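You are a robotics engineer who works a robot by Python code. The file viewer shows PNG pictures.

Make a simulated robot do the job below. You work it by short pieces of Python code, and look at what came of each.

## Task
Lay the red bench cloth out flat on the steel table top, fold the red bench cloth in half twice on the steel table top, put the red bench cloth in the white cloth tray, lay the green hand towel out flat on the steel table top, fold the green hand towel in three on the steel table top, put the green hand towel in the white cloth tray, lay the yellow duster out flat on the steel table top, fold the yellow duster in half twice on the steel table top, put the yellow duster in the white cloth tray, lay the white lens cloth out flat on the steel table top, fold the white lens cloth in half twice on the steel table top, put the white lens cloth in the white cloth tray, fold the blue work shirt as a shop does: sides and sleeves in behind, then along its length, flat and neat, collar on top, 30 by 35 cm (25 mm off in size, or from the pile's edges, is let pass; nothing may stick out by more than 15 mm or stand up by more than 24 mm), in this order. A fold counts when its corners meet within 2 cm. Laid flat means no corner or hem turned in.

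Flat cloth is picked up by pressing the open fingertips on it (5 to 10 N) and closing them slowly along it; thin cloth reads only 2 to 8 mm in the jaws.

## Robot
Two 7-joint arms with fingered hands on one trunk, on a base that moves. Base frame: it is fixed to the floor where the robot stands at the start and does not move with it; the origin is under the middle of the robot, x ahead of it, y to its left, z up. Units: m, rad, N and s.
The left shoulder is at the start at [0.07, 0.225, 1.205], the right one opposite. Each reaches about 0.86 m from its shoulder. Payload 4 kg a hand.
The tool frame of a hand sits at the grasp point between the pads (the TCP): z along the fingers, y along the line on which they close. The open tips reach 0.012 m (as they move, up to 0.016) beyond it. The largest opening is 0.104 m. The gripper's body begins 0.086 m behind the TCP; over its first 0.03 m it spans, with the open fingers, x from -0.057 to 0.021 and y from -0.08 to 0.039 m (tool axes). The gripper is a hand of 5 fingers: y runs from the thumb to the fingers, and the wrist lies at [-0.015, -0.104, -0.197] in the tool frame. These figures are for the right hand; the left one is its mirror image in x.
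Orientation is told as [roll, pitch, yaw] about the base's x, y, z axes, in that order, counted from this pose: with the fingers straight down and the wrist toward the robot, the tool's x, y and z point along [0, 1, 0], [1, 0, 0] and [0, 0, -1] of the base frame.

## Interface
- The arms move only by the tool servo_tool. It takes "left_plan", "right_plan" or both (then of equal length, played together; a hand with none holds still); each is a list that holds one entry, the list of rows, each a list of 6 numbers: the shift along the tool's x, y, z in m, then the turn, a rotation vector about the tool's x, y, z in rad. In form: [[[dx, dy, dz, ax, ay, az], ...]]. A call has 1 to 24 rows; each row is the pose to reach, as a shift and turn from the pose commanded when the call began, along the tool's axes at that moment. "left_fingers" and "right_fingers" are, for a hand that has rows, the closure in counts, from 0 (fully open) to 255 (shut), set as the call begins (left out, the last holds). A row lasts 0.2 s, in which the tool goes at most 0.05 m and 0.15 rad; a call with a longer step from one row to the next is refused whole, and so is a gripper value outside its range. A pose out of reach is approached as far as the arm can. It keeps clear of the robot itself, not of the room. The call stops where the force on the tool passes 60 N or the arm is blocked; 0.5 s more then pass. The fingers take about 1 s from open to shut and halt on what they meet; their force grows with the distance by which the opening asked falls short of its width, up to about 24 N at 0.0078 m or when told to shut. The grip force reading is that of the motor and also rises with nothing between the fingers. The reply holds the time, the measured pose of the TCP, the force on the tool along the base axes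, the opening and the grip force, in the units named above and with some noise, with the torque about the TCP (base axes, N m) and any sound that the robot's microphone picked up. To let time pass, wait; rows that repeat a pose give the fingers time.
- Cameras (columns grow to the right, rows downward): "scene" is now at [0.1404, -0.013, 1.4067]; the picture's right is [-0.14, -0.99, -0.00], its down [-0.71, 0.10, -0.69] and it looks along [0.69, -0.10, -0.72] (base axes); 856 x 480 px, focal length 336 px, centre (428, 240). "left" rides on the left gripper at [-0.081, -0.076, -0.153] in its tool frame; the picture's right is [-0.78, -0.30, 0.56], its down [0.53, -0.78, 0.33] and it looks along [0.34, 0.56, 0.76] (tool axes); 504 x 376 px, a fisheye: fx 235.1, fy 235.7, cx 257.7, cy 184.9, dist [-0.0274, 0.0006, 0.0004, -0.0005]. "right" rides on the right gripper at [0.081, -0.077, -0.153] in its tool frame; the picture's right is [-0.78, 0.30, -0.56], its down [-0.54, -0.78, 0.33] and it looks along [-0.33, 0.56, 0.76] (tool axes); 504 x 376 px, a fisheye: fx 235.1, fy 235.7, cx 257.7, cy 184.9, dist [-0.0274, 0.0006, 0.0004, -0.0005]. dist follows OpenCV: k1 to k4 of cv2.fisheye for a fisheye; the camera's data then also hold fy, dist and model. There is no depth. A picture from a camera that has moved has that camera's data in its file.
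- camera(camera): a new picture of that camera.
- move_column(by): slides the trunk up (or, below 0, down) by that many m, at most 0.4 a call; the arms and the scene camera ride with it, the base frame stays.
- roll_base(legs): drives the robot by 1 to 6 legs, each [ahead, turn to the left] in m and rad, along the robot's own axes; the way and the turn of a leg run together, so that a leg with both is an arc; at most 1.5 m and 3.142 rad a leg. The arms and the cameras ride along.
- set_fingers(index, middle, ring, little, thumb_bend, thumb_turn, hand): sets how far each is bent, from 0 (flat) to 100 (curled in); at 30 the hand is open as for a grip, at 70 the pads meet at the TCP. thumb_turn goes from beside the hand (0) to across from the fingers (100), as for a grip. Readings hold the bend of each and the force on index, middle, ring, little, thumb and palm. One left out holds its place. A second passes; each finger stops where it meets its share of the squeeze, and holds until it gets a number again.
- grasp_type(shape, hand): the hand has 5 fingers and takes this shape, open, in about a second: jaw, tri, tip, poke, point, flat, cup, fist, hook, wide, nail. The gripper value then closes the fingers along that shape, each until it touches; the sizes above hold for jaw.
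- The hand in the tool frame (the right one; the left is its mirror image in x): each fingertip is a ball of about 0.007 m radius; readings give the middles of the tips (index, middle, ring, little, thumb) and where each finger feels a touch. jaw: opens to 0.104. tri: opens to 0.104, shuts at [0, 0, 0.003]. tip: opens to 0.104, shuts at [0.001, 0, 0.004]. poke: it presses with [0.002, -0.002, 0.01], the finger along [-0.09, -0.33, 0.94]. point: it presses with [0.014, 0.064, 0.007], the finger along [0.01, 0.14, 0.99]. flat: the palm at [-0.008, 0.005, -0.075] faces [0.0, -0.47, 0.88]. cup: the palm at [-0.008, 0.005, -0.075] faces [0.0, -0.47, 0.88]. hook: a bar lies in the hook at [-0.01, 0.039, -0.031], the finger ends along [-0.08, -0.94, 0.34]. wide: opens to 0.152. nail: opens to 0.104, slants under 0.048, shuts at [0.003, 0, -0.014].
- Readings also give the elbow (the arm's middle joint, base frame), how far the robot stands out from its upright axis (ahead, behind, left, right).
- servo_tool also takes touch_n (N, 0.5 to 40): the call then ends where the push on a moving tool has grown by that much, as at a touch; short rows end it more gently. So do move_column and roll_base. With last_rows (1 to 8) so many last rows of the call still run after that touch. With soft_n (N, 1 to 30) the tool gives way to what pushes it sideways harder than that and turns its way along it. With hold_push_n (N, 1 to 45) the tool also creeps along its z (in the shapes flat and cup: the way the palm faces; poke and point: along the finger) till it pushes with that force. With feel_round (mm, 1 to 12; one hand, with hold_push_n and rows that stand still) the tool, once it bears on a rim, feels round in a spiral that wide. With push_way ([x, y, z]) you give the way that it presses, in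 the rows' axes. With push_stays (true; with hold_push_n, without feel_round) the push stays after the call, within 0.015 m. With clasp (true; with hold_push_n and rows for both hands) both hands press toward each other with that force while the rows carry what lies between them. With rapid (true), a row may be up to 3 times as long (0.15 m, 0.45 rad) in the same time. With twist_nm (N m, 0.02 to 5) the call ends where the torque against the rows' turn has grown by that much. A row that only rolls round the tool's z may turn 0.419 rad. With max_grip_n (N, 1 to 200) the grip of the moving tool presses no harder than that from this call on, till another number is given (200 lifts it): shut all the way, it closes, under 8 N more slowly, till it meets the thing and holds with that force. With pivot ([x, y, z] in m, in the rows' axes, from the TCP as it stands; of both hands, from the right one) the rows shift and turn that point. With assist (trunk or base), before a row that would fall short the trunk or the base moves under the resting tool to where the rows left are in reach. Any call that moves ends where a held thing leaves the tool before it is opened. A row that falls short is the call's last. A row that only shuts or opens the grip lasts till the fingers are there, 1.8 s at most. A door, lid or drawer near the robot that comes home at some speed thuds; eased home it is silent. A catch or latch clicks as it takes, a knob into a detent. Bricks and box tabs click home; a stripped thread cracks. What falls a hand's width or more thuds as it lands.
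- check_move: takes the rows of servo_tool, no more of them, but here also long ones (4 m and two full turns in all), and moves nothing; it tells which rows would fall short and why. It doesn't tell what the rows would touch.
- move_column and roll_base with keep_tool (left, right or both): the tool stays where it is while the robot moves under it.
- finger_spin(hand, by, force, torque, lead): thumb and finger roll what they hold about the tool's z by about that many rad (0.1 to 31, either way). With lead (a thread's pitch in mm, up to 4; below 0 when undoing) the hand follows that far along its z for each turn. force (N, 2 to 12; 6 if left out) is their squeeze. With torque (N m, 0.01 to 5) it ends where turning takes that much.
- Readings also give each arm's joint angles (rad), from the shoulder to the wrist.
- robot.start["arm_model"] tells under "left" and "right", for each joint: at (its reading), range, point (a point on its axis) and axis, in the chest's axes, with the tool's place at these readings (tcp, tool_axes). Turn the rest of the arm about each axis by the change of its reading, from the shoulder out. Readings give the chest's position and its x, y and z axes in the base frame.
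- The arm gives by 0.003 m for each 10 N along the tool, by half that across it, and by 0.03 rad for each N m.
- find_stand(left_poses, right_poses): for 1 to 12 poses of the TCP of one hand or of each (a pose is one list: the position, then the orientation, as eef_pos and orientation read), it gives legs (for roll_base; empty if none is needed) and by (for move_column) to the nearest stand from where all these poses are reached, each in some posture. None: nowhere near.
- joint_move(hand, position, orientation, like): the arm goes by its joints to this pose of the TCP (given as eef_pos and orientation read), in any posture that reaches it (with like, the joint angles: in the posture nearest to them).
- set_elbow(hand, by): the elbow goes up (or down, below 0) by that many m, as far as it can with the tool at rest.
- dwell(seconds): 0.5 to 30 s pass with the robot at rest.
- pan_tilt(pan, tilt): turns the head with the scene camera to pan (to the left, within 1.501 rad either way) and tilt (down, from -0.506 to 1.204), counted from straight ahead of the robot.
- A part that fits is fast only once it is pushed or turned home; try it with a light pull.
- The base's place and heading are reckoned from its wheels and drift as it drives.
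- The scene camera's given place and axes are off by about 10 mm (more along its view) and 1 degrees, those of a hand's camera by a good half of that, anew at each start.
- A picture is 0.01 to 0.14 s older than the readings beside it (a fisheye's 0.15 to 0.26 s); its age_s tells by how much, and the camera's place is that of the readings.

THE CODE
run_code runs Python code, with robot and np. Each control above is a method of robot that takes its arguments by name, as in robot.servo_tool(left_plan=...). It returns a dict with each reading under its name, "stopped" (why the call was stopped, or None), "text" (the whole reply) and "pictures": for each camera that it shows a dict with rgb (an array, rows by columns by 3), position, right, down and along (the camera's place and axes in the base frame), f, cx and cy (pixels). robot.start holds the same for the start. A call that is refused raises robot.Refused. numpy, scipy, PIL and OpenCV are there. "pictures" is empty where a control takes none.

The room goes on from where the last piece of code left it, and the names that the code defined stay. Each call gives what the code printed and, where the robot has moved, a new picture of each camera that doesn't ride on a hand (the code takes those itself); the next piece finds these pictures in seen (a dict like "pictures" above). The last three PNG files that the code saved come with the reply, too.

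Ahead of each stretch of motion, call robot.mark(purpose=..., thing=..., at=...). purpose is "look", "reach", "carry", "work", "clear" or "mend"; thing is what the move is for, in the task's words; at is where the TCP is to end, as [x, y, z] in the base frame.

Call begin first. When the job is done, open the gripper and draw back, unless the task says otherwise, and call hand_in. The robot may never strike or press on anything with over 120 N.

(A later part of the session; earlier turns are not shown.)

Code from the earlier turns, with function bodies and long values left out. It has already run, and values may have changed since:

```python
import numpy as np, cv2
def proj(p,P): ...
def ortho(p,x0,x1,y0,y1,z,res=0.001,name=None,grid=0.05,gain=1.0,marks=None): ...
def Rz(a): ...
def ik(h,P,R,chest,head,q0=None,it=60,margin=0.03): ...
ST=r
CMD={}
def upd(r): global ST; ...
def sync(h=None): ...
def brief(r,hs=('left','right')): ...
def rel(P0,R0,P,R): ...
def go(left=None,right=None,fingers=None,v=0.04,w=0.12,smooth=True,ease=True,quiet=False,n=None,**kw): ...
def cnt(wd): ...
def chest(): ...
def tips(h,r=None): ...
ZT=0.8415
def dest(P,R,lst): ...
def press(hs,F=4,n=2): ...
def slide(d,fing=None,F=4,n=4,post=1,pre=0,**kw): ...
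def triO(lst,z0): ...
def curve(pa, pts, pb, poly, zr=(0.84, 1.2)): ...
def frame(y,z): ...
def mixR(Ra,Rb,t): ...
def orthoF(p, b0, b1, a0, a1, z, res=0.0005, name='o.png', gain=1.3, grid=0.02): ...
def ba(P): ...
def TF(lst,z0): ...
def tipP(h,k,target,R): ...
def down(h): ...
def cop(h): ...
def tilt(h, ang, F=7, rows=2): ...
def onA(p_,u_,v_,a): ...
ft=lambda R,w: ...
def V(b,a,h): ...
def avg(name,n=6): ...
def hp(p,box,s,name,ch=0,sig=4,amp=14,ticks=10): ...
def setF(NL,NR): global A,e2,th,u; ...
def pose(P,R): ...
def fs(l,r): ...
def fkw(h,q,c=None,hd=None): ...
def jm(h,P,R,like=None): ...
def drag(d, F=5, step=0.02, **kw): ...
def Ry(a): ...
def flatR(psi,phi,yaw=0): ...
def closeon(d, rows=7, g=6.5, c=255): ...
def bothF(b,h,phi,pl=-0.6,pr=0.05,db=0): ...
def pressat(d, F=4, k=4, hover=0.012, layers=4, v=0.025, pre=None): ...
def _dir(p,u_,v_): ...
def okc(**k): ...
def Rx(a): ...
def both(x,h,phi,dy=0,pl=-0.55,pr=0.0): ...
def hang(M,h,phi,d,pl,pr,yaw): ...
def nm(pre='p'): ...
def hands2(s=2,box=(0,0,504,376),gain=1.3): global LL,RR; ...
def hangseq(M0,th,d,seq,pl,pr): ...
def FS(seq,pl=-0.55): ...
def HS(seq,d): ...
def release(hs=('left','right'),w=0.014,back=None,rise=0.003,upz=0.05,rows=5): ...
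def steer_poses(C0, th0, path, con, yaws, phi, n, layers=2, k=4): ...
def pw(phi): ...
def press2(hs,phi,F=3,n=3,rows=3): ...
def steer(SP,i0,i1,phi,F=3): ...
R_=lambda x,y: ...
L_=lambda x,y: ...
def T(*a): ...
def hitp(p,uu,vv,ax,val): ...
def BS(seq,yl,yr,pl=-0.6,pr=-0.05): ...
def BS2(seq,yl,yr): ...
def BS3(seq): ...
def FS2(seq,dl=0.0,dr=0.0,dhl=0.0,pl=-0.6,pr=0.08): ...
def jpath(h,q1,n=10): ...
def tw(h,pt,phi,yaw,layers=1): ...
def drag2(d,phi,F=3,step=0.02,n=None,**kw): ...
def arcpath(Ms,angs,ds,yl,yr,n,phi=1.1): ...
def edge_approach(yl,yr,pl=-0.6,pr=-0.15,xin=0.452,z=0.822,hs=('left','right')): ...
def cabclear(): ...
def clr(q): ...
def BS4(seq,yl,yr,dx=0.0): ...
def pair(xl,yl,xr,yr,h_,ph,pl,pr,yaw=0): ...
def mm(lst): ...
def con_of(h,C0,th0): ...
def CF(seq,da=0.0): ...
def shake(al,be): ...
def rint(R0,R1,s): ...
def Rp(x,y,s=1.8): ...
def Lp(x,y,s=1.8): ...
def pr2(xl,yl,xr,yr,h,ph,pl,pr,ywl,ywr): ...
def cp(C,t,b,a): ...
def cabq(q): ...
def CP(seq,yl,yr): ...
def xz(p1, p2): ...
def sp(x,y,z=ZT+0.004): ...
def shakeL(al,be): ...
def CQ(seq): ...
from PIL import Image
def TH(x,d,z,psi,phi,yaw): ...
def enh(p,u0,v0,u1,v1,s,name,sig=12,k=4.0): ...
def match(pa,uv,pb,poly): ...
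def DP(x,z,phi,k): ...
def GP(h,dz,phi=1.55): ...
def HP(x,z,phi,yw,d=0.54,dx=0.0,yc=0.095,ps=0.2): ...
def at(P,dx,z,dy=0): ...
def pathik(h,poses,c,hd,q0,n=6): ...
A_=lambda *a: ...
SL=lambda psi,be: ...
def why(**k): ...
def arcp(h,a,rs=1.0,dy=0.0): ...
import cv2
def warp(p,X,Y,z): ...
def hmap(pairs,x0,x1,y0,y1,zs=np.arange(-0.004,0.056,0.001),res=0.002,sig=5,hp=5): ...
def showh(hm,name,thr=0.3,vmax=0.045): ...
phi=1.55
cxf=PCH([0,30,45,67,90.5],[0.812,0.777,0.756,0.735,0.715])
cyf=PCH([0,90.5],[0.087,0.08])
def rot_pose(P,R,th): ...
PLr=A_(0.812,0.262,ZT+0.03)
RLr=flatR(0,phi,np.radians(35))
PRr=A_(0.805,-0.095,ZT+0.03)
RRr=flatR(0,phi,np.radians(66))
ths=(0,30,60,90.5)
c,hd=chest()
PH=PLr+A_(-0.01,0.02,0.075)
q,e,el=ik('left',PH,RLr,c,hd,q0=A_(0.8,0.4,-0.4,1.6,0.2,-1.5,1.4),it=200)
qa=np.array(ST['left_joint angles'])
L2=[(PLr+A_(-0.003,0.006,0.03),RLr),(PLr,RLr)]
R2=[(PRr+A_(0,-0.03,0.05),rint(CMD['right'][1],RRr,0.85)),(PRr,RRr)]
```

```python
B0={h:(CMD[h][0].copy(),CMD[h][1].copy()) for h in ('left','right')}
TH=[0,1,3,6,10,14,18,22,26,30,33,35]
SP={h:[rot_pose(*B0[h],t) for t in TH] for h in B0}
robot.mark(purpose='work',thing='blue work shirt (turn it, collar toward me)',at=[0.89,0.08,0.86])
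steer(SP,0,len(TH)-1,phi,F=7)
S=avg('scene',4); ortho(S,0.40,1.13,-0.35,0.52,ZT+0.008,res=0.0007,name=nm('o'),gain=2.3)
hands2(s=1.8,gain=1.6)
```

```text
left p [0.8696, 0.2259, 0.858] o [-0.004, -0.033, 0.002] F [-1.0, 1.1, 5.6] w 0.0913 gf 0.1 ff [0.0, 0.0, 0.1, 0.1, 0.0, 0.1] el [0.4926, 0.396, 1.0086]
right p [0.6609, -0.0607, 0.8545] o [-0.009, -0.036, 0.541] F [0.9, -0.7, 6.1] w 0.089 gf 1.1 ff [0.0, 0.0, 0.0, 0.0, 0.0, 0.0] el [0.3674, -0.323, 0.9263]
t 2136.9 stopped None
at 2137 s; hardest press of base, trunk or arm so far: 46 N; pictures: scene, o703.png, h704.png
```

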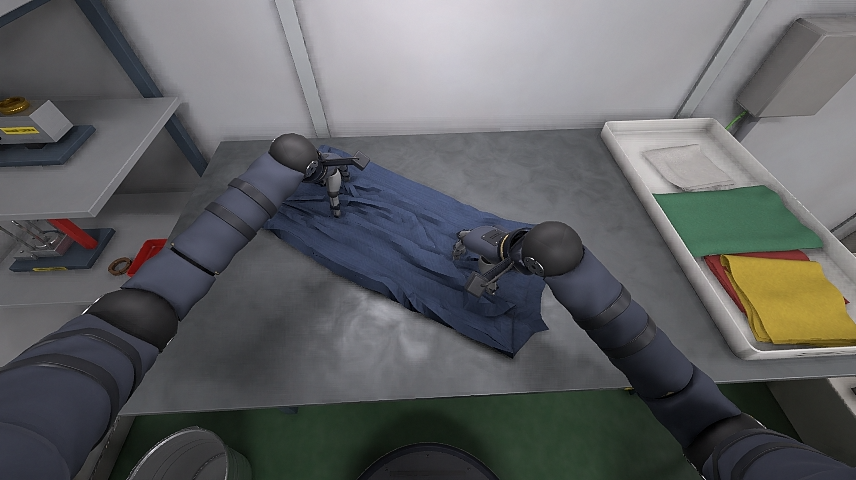

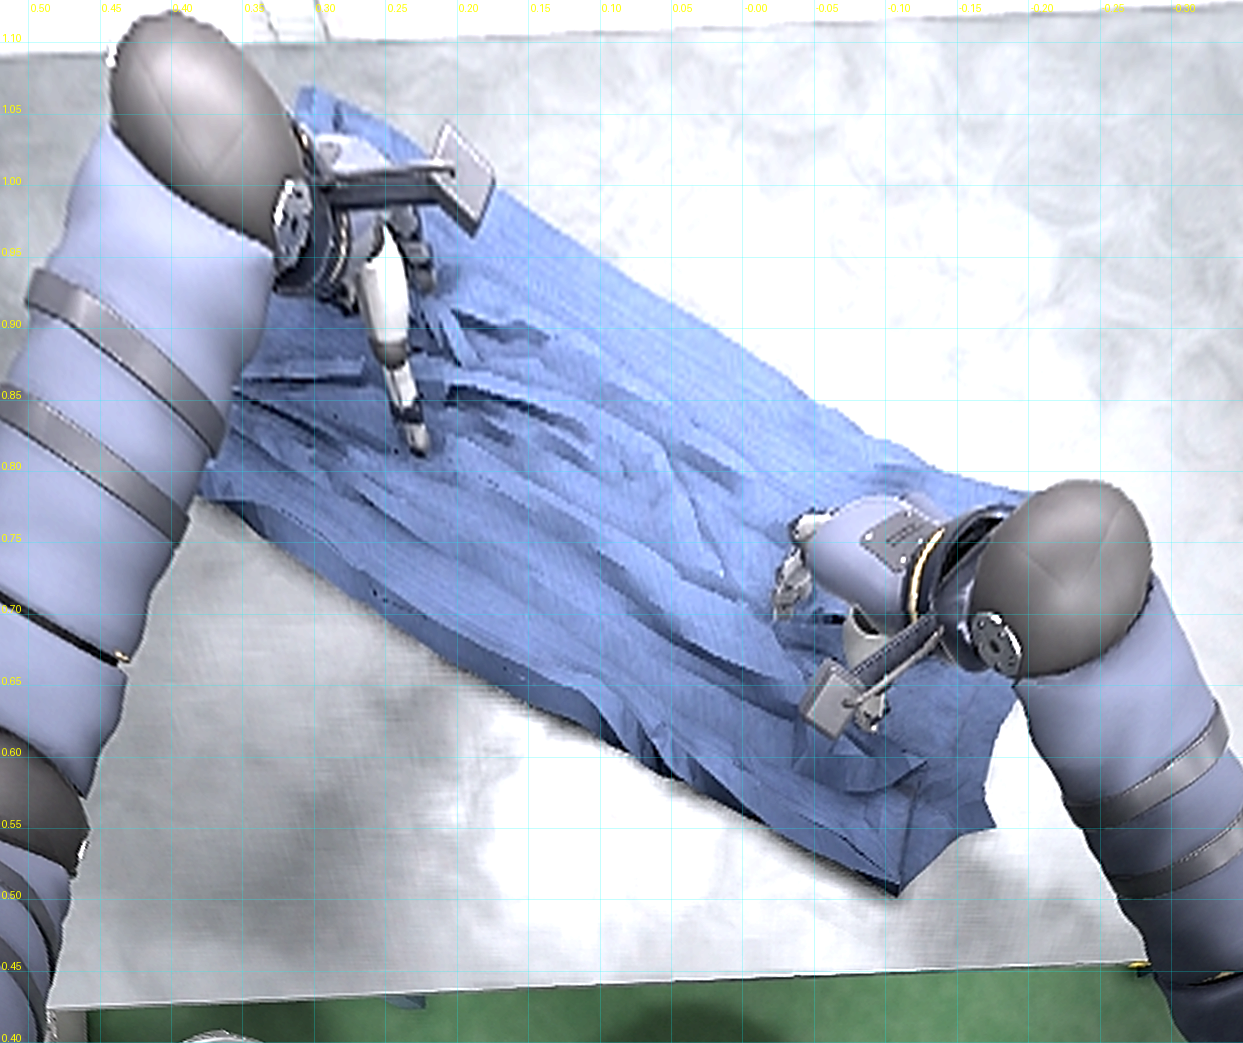

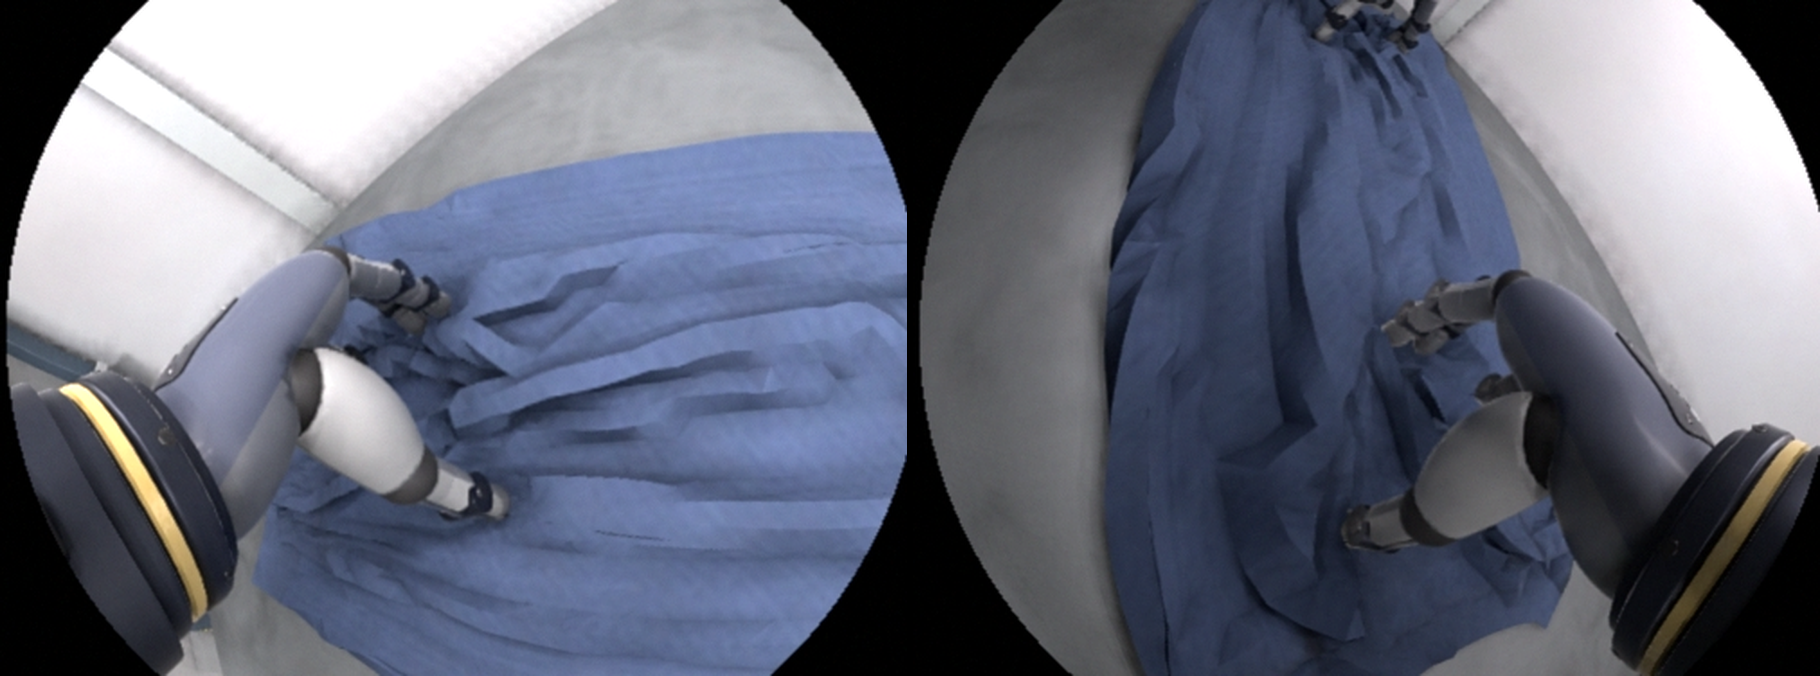

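```python
from PIL import ImageDraw
def orthoR(p,c,head,z,name,sl=(-0.38,0.38),sw=(-0.2,0.2),res=0.0005,gain=2.3,grid=0.05):
    # image: left=+s (hem), up=+w (side B)
    e=A_(np.cos(head),np.sin(head)); n=A_(e[1],-e[0])
    s=np.arange(sl[1],sl[0],-res); w=np.arange(sw[1],sw[0],-res); Wg,Sg=np.meshgrid(w,s,indexing='ij')
    X=c[0]+Sg*e[0]+Wg*n[0]; Y=c[1]+Sg*e[1]+Wg*n[1]
    uv=proj(p,np.c_[X.ravel(),Y.ravel(),np.full(X.size,z)]).astype(np.float32)
    a=cv2.remap(np.asarray(p['f32'],np.float32),uv[:,0].reshape(X.shape),uv[:,1].reshape(X.shape),cv2.INTER_CUBIC)
    im=Image.fromarray(np.clip(a*gain,0,255).astype(np.uint8)); d=ImageDraw.Draw(im,'RGBA')
    for v in np.arange(-0.5,0.5,grid):
        if sl[0]<v<sl[1]: x=(sl[1]-v)/res; d.line([(x,0),(x,im.height)],fill=(0,255,255,70)); d.text((x+2,0),'%.2f'%v,fill=(255,0,0))
        if sw[0]<v<sw[1]: y=(sw[1]-v)/res; d.line([(0,y),(im.width,y)],fill=(0,255,255,70)); d.text((0,y),'%.2f'%v,fill=(255,0,0))
    im.save(name)
orthoR(S,(float(cxf(35)),float(cyf(35))),np.radians(55),ZT+0.008,nm('o'))
RR=avg('right',4); orthoR(RR,(float(cxf(35)),float(cyf(35))),np.radians(55),ZT+0.008,nm('o'),gain=2.8)
print(tips('right'))
```

```text
[[ 0.6994 -0.0273  0.852 ]
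 [ 0.7136 -0.0399  0.853 ]
 [ 0.6659 -0.0862  0.9133]
 [ 0.6706 -0.0968  0.9178]
 [ 0.6208 -0.0868  0.8485]]
at 2137 s; hardest press of base, trunk or arm so far: 46 N; pictures: o705.png, o706.png
```

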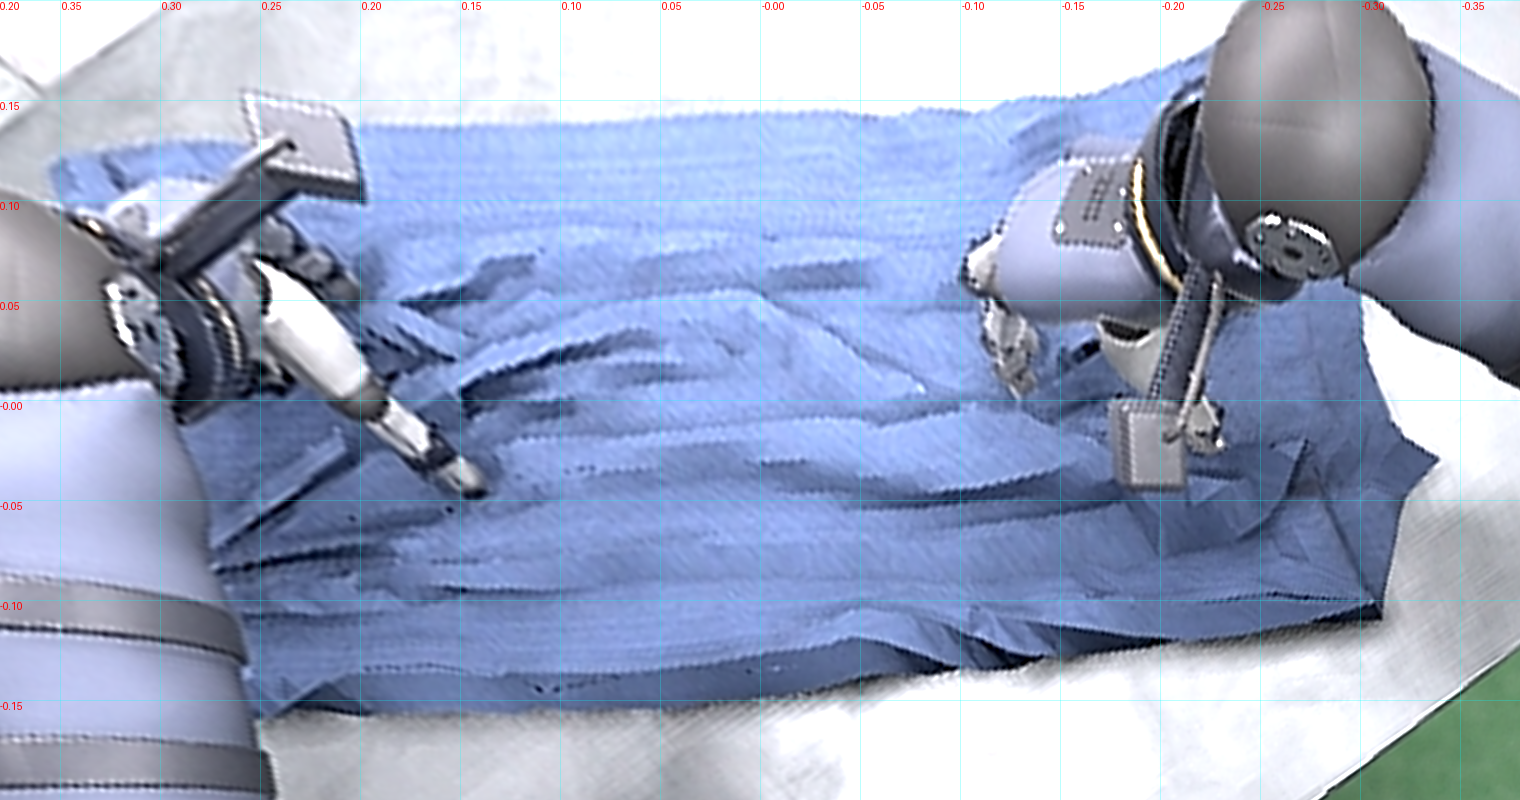

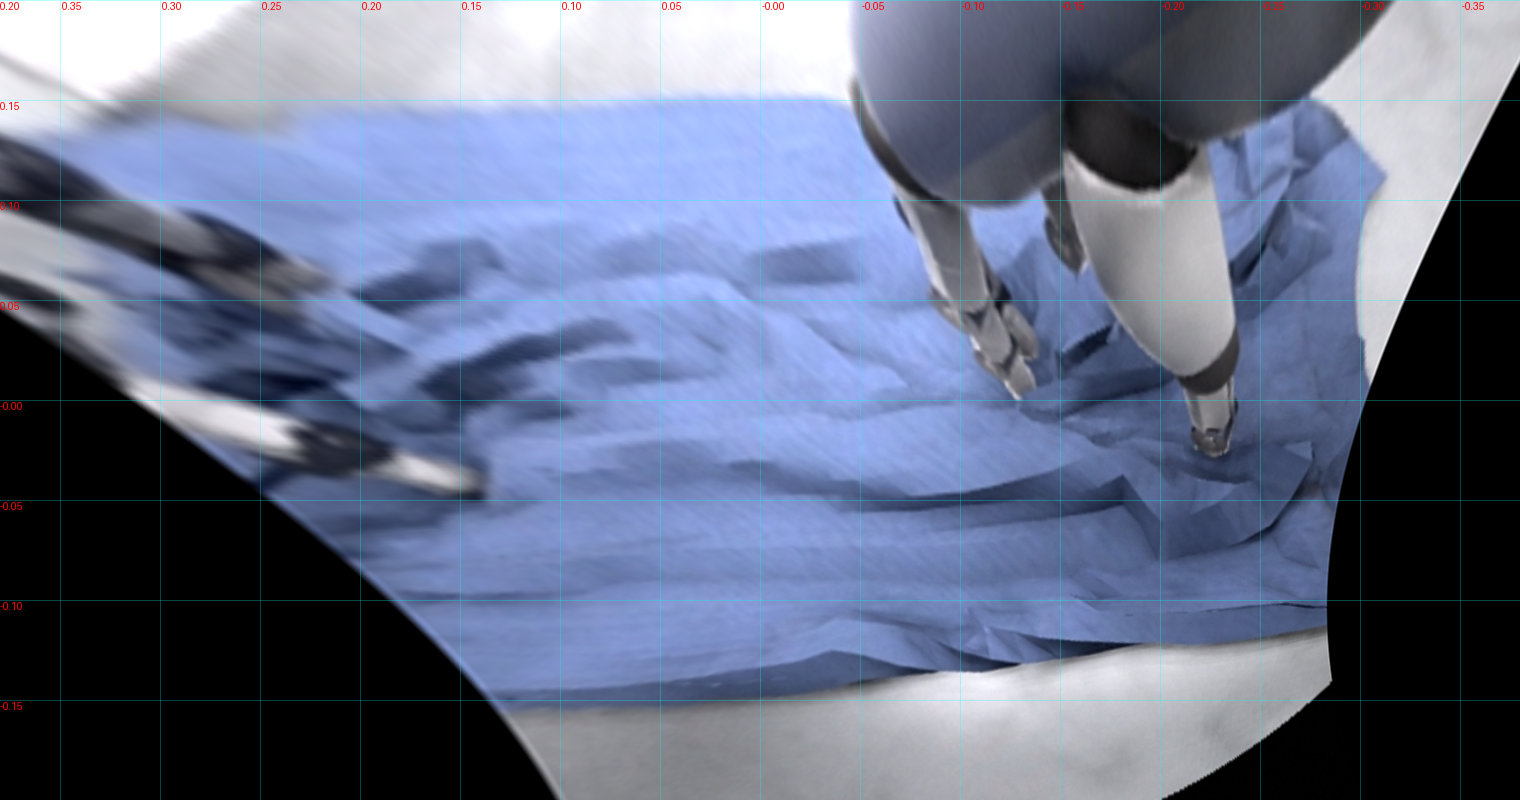

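```python
TH=[35,36,38,41,45,49,53,57,61,65,68,70]
SP={h:[rot_pose(*B0[h],t) for t in TH] for h in B0}
steer(SP,0,len(TH)-1,phi,F=7)
S=avg('scene',4); orthoR(S,(float(cxf(70)),float(cyf(70))),np.radians(20),ZT+0.008,nm('o'))
RR=avg('right',4); LL=avg('left',4); orthoR(RR,(float(cxf(70)),float(cyf(70))),np.radians(20),ZT+0.008,nm('o'),gain=2.8)
```

```text
left p [0.896, 0.1394, 0.8591] o [-0.007, -0.033, -0.612] F [-0.4, 1.7, 6.4] w 0.0897 gf 0.0 ff [0.0, 0.0, 0.1, 0.0, 0.0, 0.0] el [0.5319, 0.3439, 1.0361]
right p [0.5603, 0.0251, 0.8541] o [-0.011, -0.038, -0.072] F [1.0, -0.8, 8.4] w 0.0896 gf 0.3 ff [0.0, 0.0, 0.0, 0.1, 0.0, 0.1] el [0.3024, -0.1993, 0.8792]
t 2139.7 stopped None
at 2140 s; hardest press of base, trunk or arm so far: 46 N; pictures: scene, o707.png, o708.png
```

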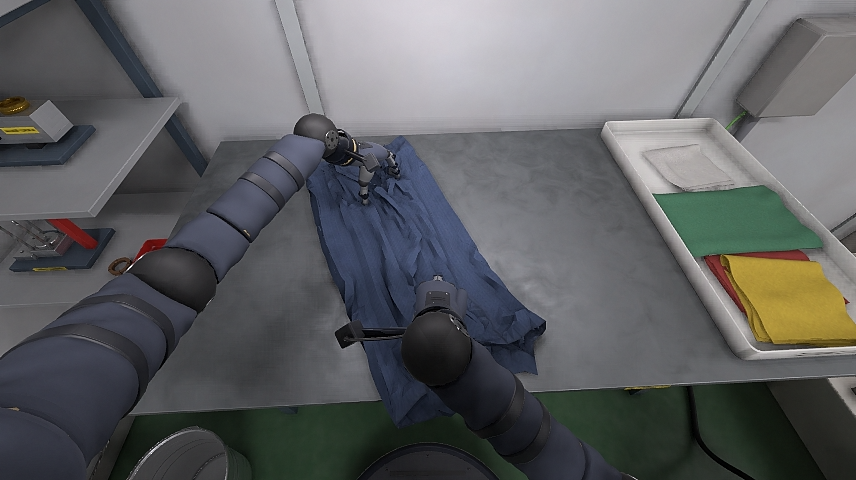

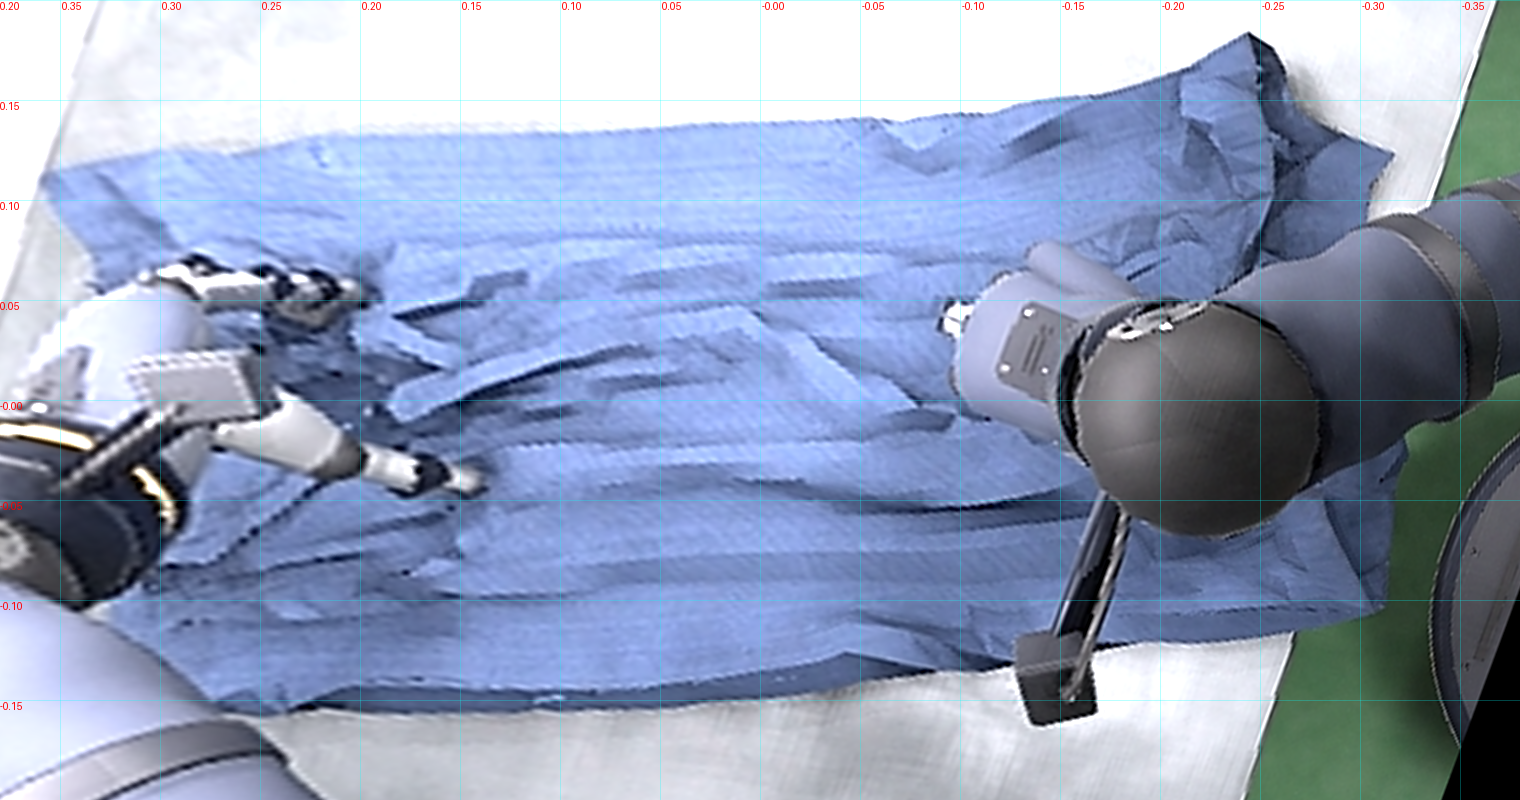

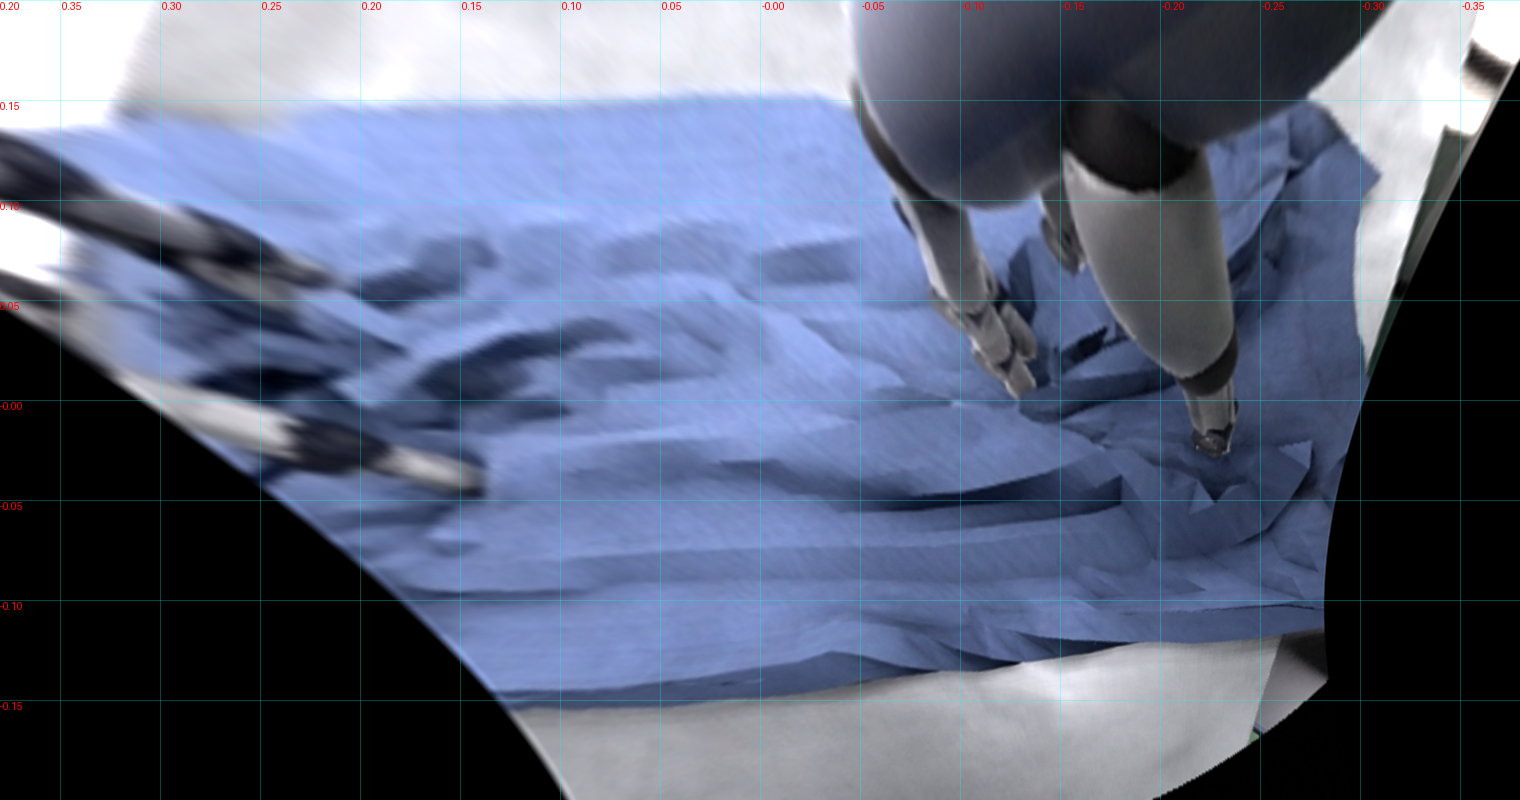

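```python
def rp2(P,R,th,dx=0.0,dy=0.0):
    p,r=rot_pose(P,R,th); return p+A_(dx,dy,0),r
TH=[(70,0),(71,0),(73,0),(76,0),(80,0),(84,0),(88,0),(91,0),(93.5,0),(94.5,-0.001),(94,-0.004),(92.5,-0.009),(91,-0.014),(90,-0.017),(89.7,-0.018)]
SP={h:[rp2(*B0[h],t,dx) for t,dx in TH] for h in B0}
print(why(left=SP['left'][4::3],right=SP['right'][4::3]))
if okc(left=SP['left'][4::3]+[SP['left'][9]],right=SP['right'][4::3]+[SP['right'][9]]):
    steer(SP,0,len(TH)-1,phi,F=7)
S=avg('scene',4); orthoR(S,(0.697,0.08),np.radians(0.5),ZT+0.008,nm('o'))
RR=avg('right',4); LL=avg('left',4); orthoR(RR,(0.697,0.08),np.radians(0.5),ZT+0.008,nm('o'),gain=2.8)
```

```text
[]
left p [0.8915, 0.0862, 0.8594] o [-0.001, -0.045, -0.907] F [-1.5, 0.2, 2.6] w 0.0889 gf 0.1 ff [0.1, 0.1, 0.0, 0.0, 0.0, 0.1] el [0.5497, 0.3093, 1.0489]
right p [0.5384, 0.0757, 0.8558] o [-0.019, -0.047, -0.371] F [1.3, -1.3, 5.5] w 0.0894 gf 0.5 ff [0.1, 0.0, 0.0, 0.0, 0.0, 0.1] el [0.2925, -0.1217, 0.8863]
t 2141.8 stopped stopped in row 8 (right hand): the arm was blocked (upper arm on the robot's body); the commanded pose is now the measured one
at 2143 s; hardest press of base, trunk or arm so far: 46 N; pictures: scene, o709.png, o710.png
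```

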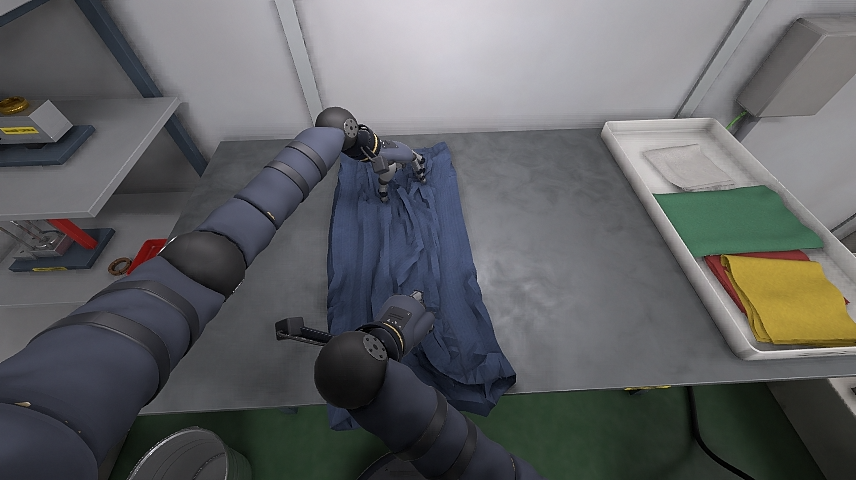

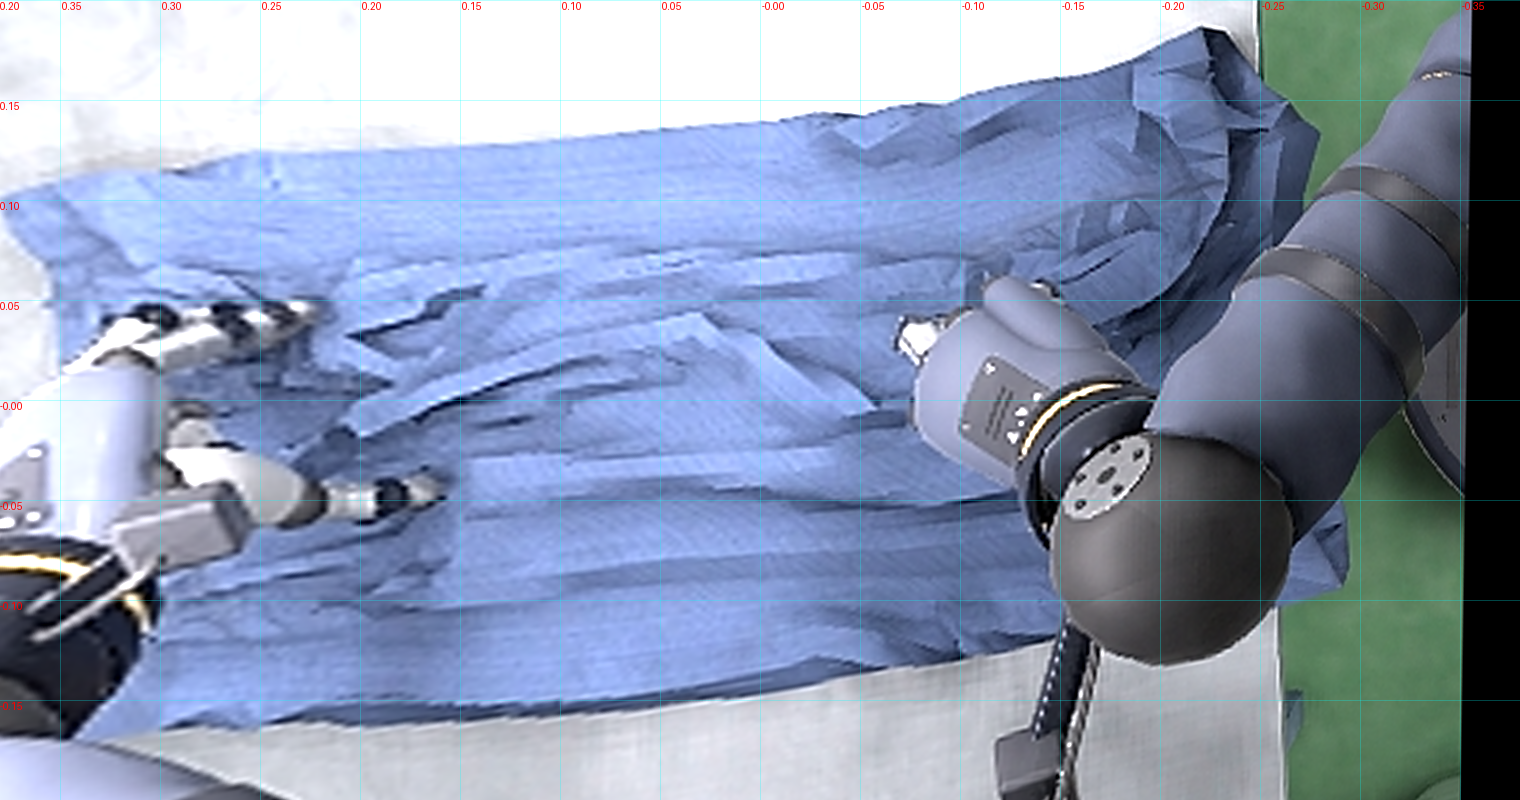

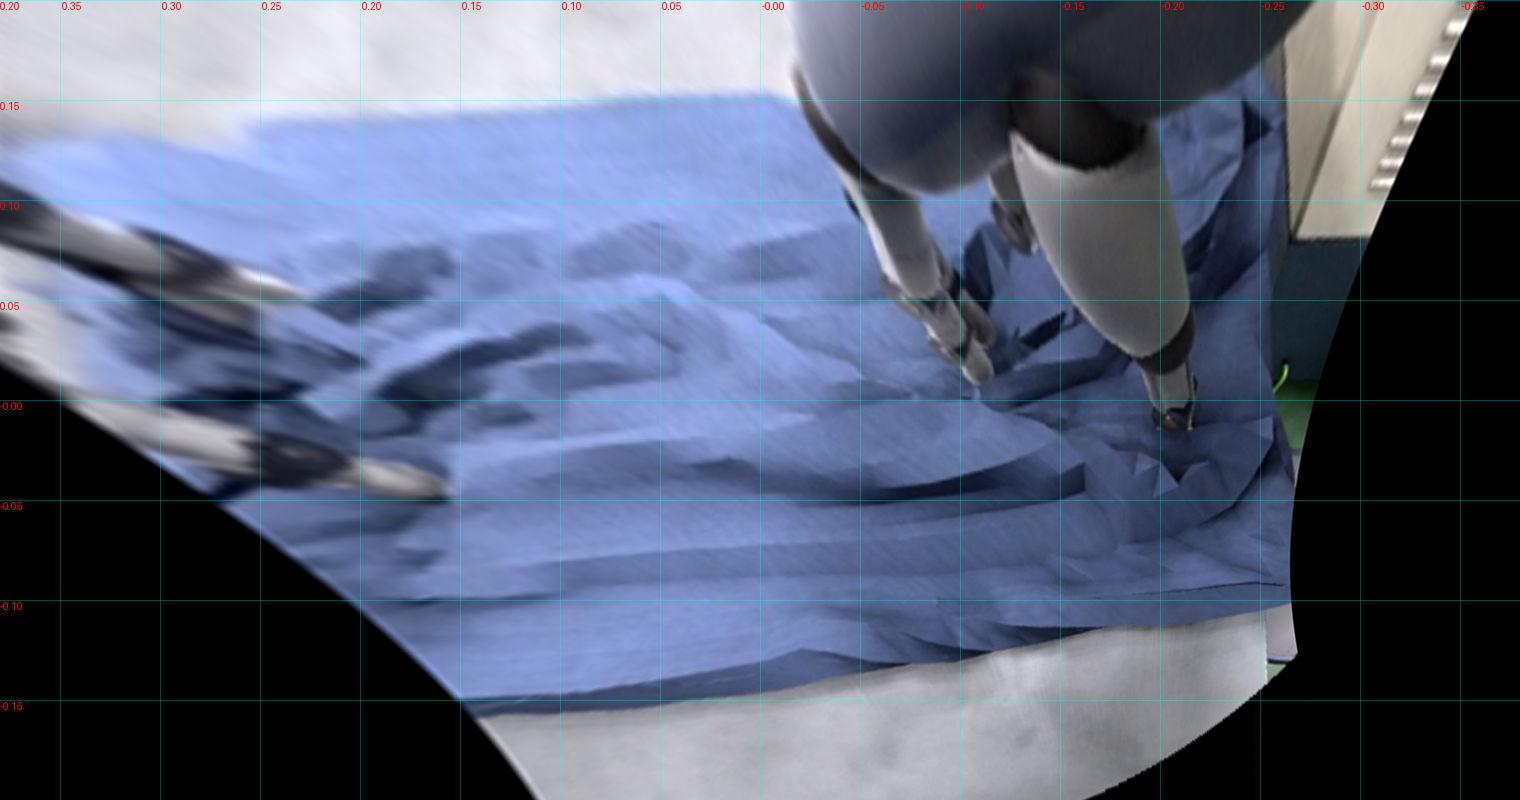

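```python
sync(); print(ST['hardest press of base, trunk or arm so far'],ST['stops so far'])
piv=A_(0.56,0.07,0); P,R=CMD['left']
def aboutp(P,R,a): Q=Rz(a); return piv+Q@(P-piv),Q@R
SP={'left':[aboutp(P,R,-np.radians(a)) for a in (0,0.7,2,3.6,5.2,6.5,7,6.6,6)],'right':[CMD['right']]*9}
print(SP['left'][-1][0],why(left=[SP['left'][6]]))
if okc(left=[SP['left'][6]]):
    a={h+'_plan':[[rel(*SP[h][0],*SP[h][i]) for i in range(1,9)]] for h in SP}
    r=upd(robot.servo_tool(**a,hold_push_n=6,push_way=pw(phi),push_stays=True)); brief(r); sync()
    if ST['stopped'] is None:
        r=upd(robot.roll_base(legs=[[-0.04,0.0]])); brief(r); sync(); print(chest())
S=avg('scene',4); orthoR(S,(0.67,0.065),np.radians(0.5),ZT+0.008,nm('o'))
```

```text
46 N 9, the hardest at 80 N
[0.8914 0.0515 0.8594] []
left p [0.8909, 0.0499, 0.8586] o [-0.004, -0.045, -1.019] F [-0.4, -0.7, 5.5] w 0.0914 gf 0.1 ff [0.0, 0.0, 0.0, 0.0, 0.1, 0.0] el [0.56, 0.271, 1.0615]
right p [0.5384, 0.076, 0.8558] o [-0.012, -0.047, -0.374] F [-0.2, -1.1, 5.4] w 0.0892 gf 0.5 ff [0.1, 0.1, 0.0, 0.0, 0.0, 0.0] el [0.2922, -0.1229, 0.8884]
t 2144.9 stopped None 
left p [0.8516, 0.0516, 0.8589] o [-0.002, -0.045, -1.019] F [1.1, 0.5, 5.1] w 0.0952 gf 0.1 ff [0.0, 0.0, 0.0, 0.0, 0.0, 0.0] el [0.5194, 0.2706, 1.0605]
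right p [0.4971, 0.0775, 0.8542] o [-0.014, -0.046, -0.373] F [-0.8, 0.2, 7.6] w 0.0883 gf 0.3 ff [0.0, 0.1, 0.1, 0.0, 0.0, 0.0] el [0.2512, -0.1221, 0.8844]
t 2146.6 stopped None 
(array([0.1525, 0.0367, 1.21  ]), -0.005)
at 2148 s; hardest press of base, trunk or arm so far: 46 N; pictures: scene, o711.png
```

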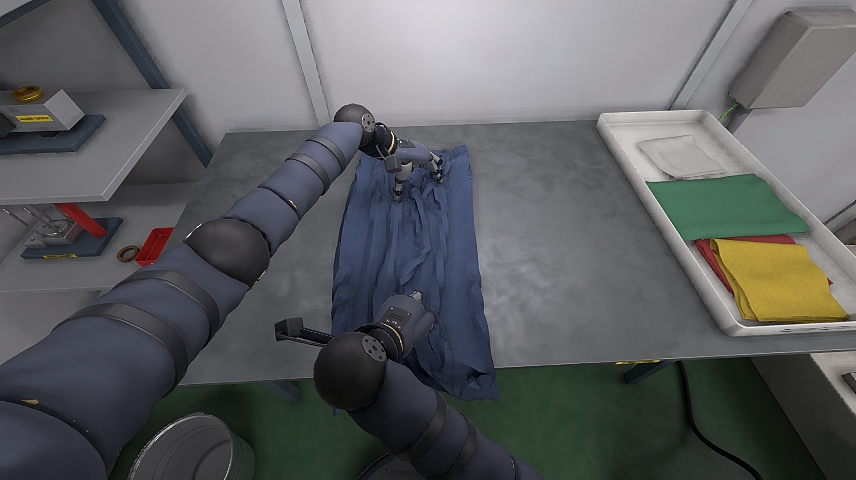

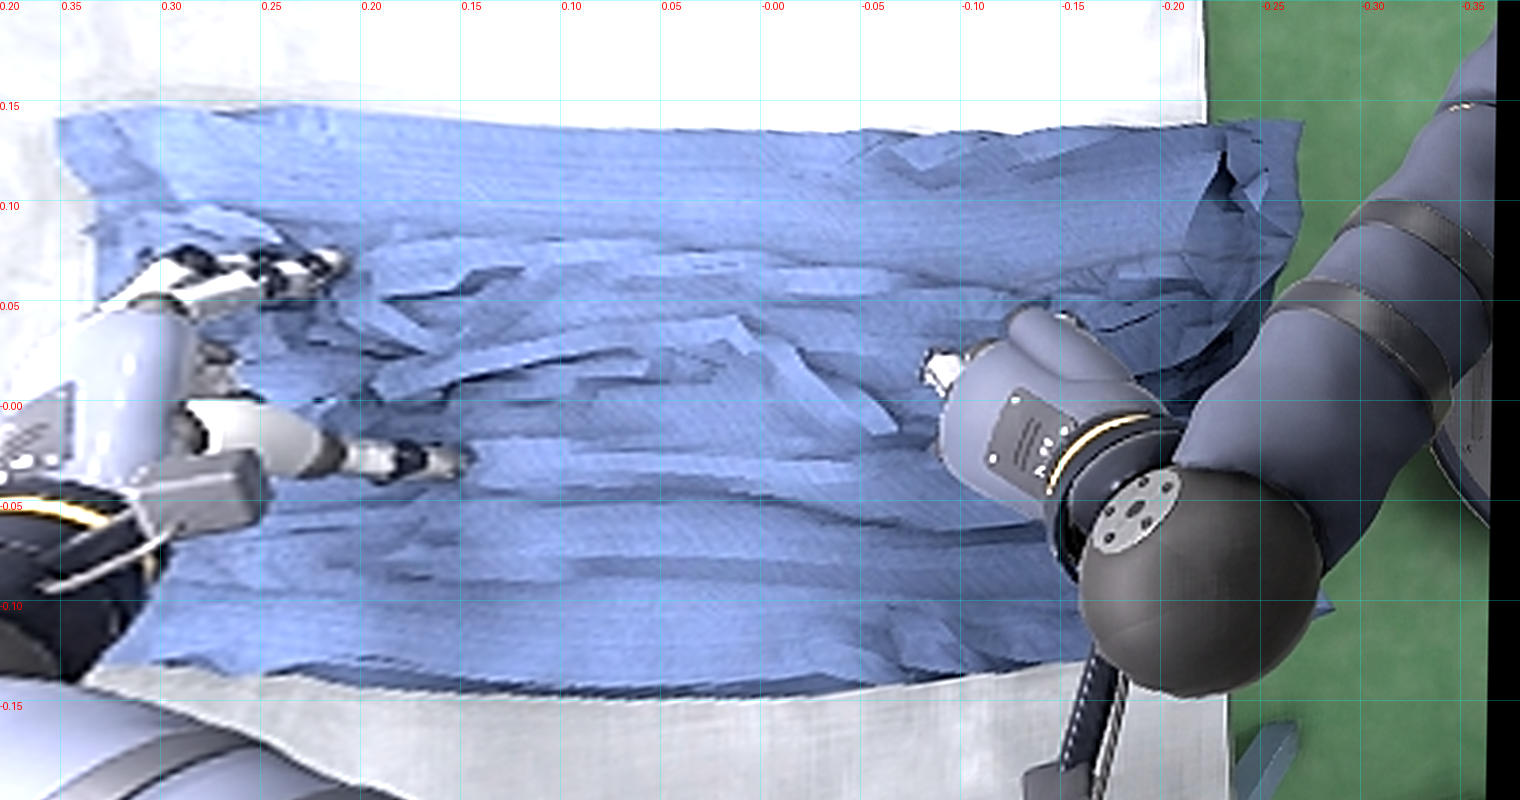

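```python
L2=[(CMD['left'][0]+A_(-0.004,0.004,0.055),CMD['left'][1]),(A_(0.76,0.27,0.96),flatR(0,1.42,-0.55))]
R2=[(CMD['right'][0]+A_(0.004,-0.004,0.055),CMD['right'][1]),(A_(0.60,-0.16,0.96),flatR(0,1.42,0.5))]
print(why(left=L2,right=R2))
robot.mark(purpose='clear',thing='blue work shirt',at=[0.76,0.27,0.96])
if okc(left=L2,right=R2): go(left=L2,right=R2,v=0.035,w=0.13,fingers={'left':cnt(0.05),'right':cnt(0.05)})
S=avg('scene',6); ortho(S,0.34,1.08,-0.16,0.29,ZT+0.008,res=0.0006,name=nm('o'),gain=2.3,grid=0.05)
hands2(s=1.8,gain=1.6)
```

```text
["right hand would fall short: row 1 (row 1: the arm would meet the robot's body; short by 0.043 m and 0.0 rad; another posture of the arm reaches the last pose; with assist the robot looks for a place from which the rows are in rea"]
at 2148 s; hardest press of base, trunk or arm so far: 46 N; pictures: scene, o712.png, h713.png
```

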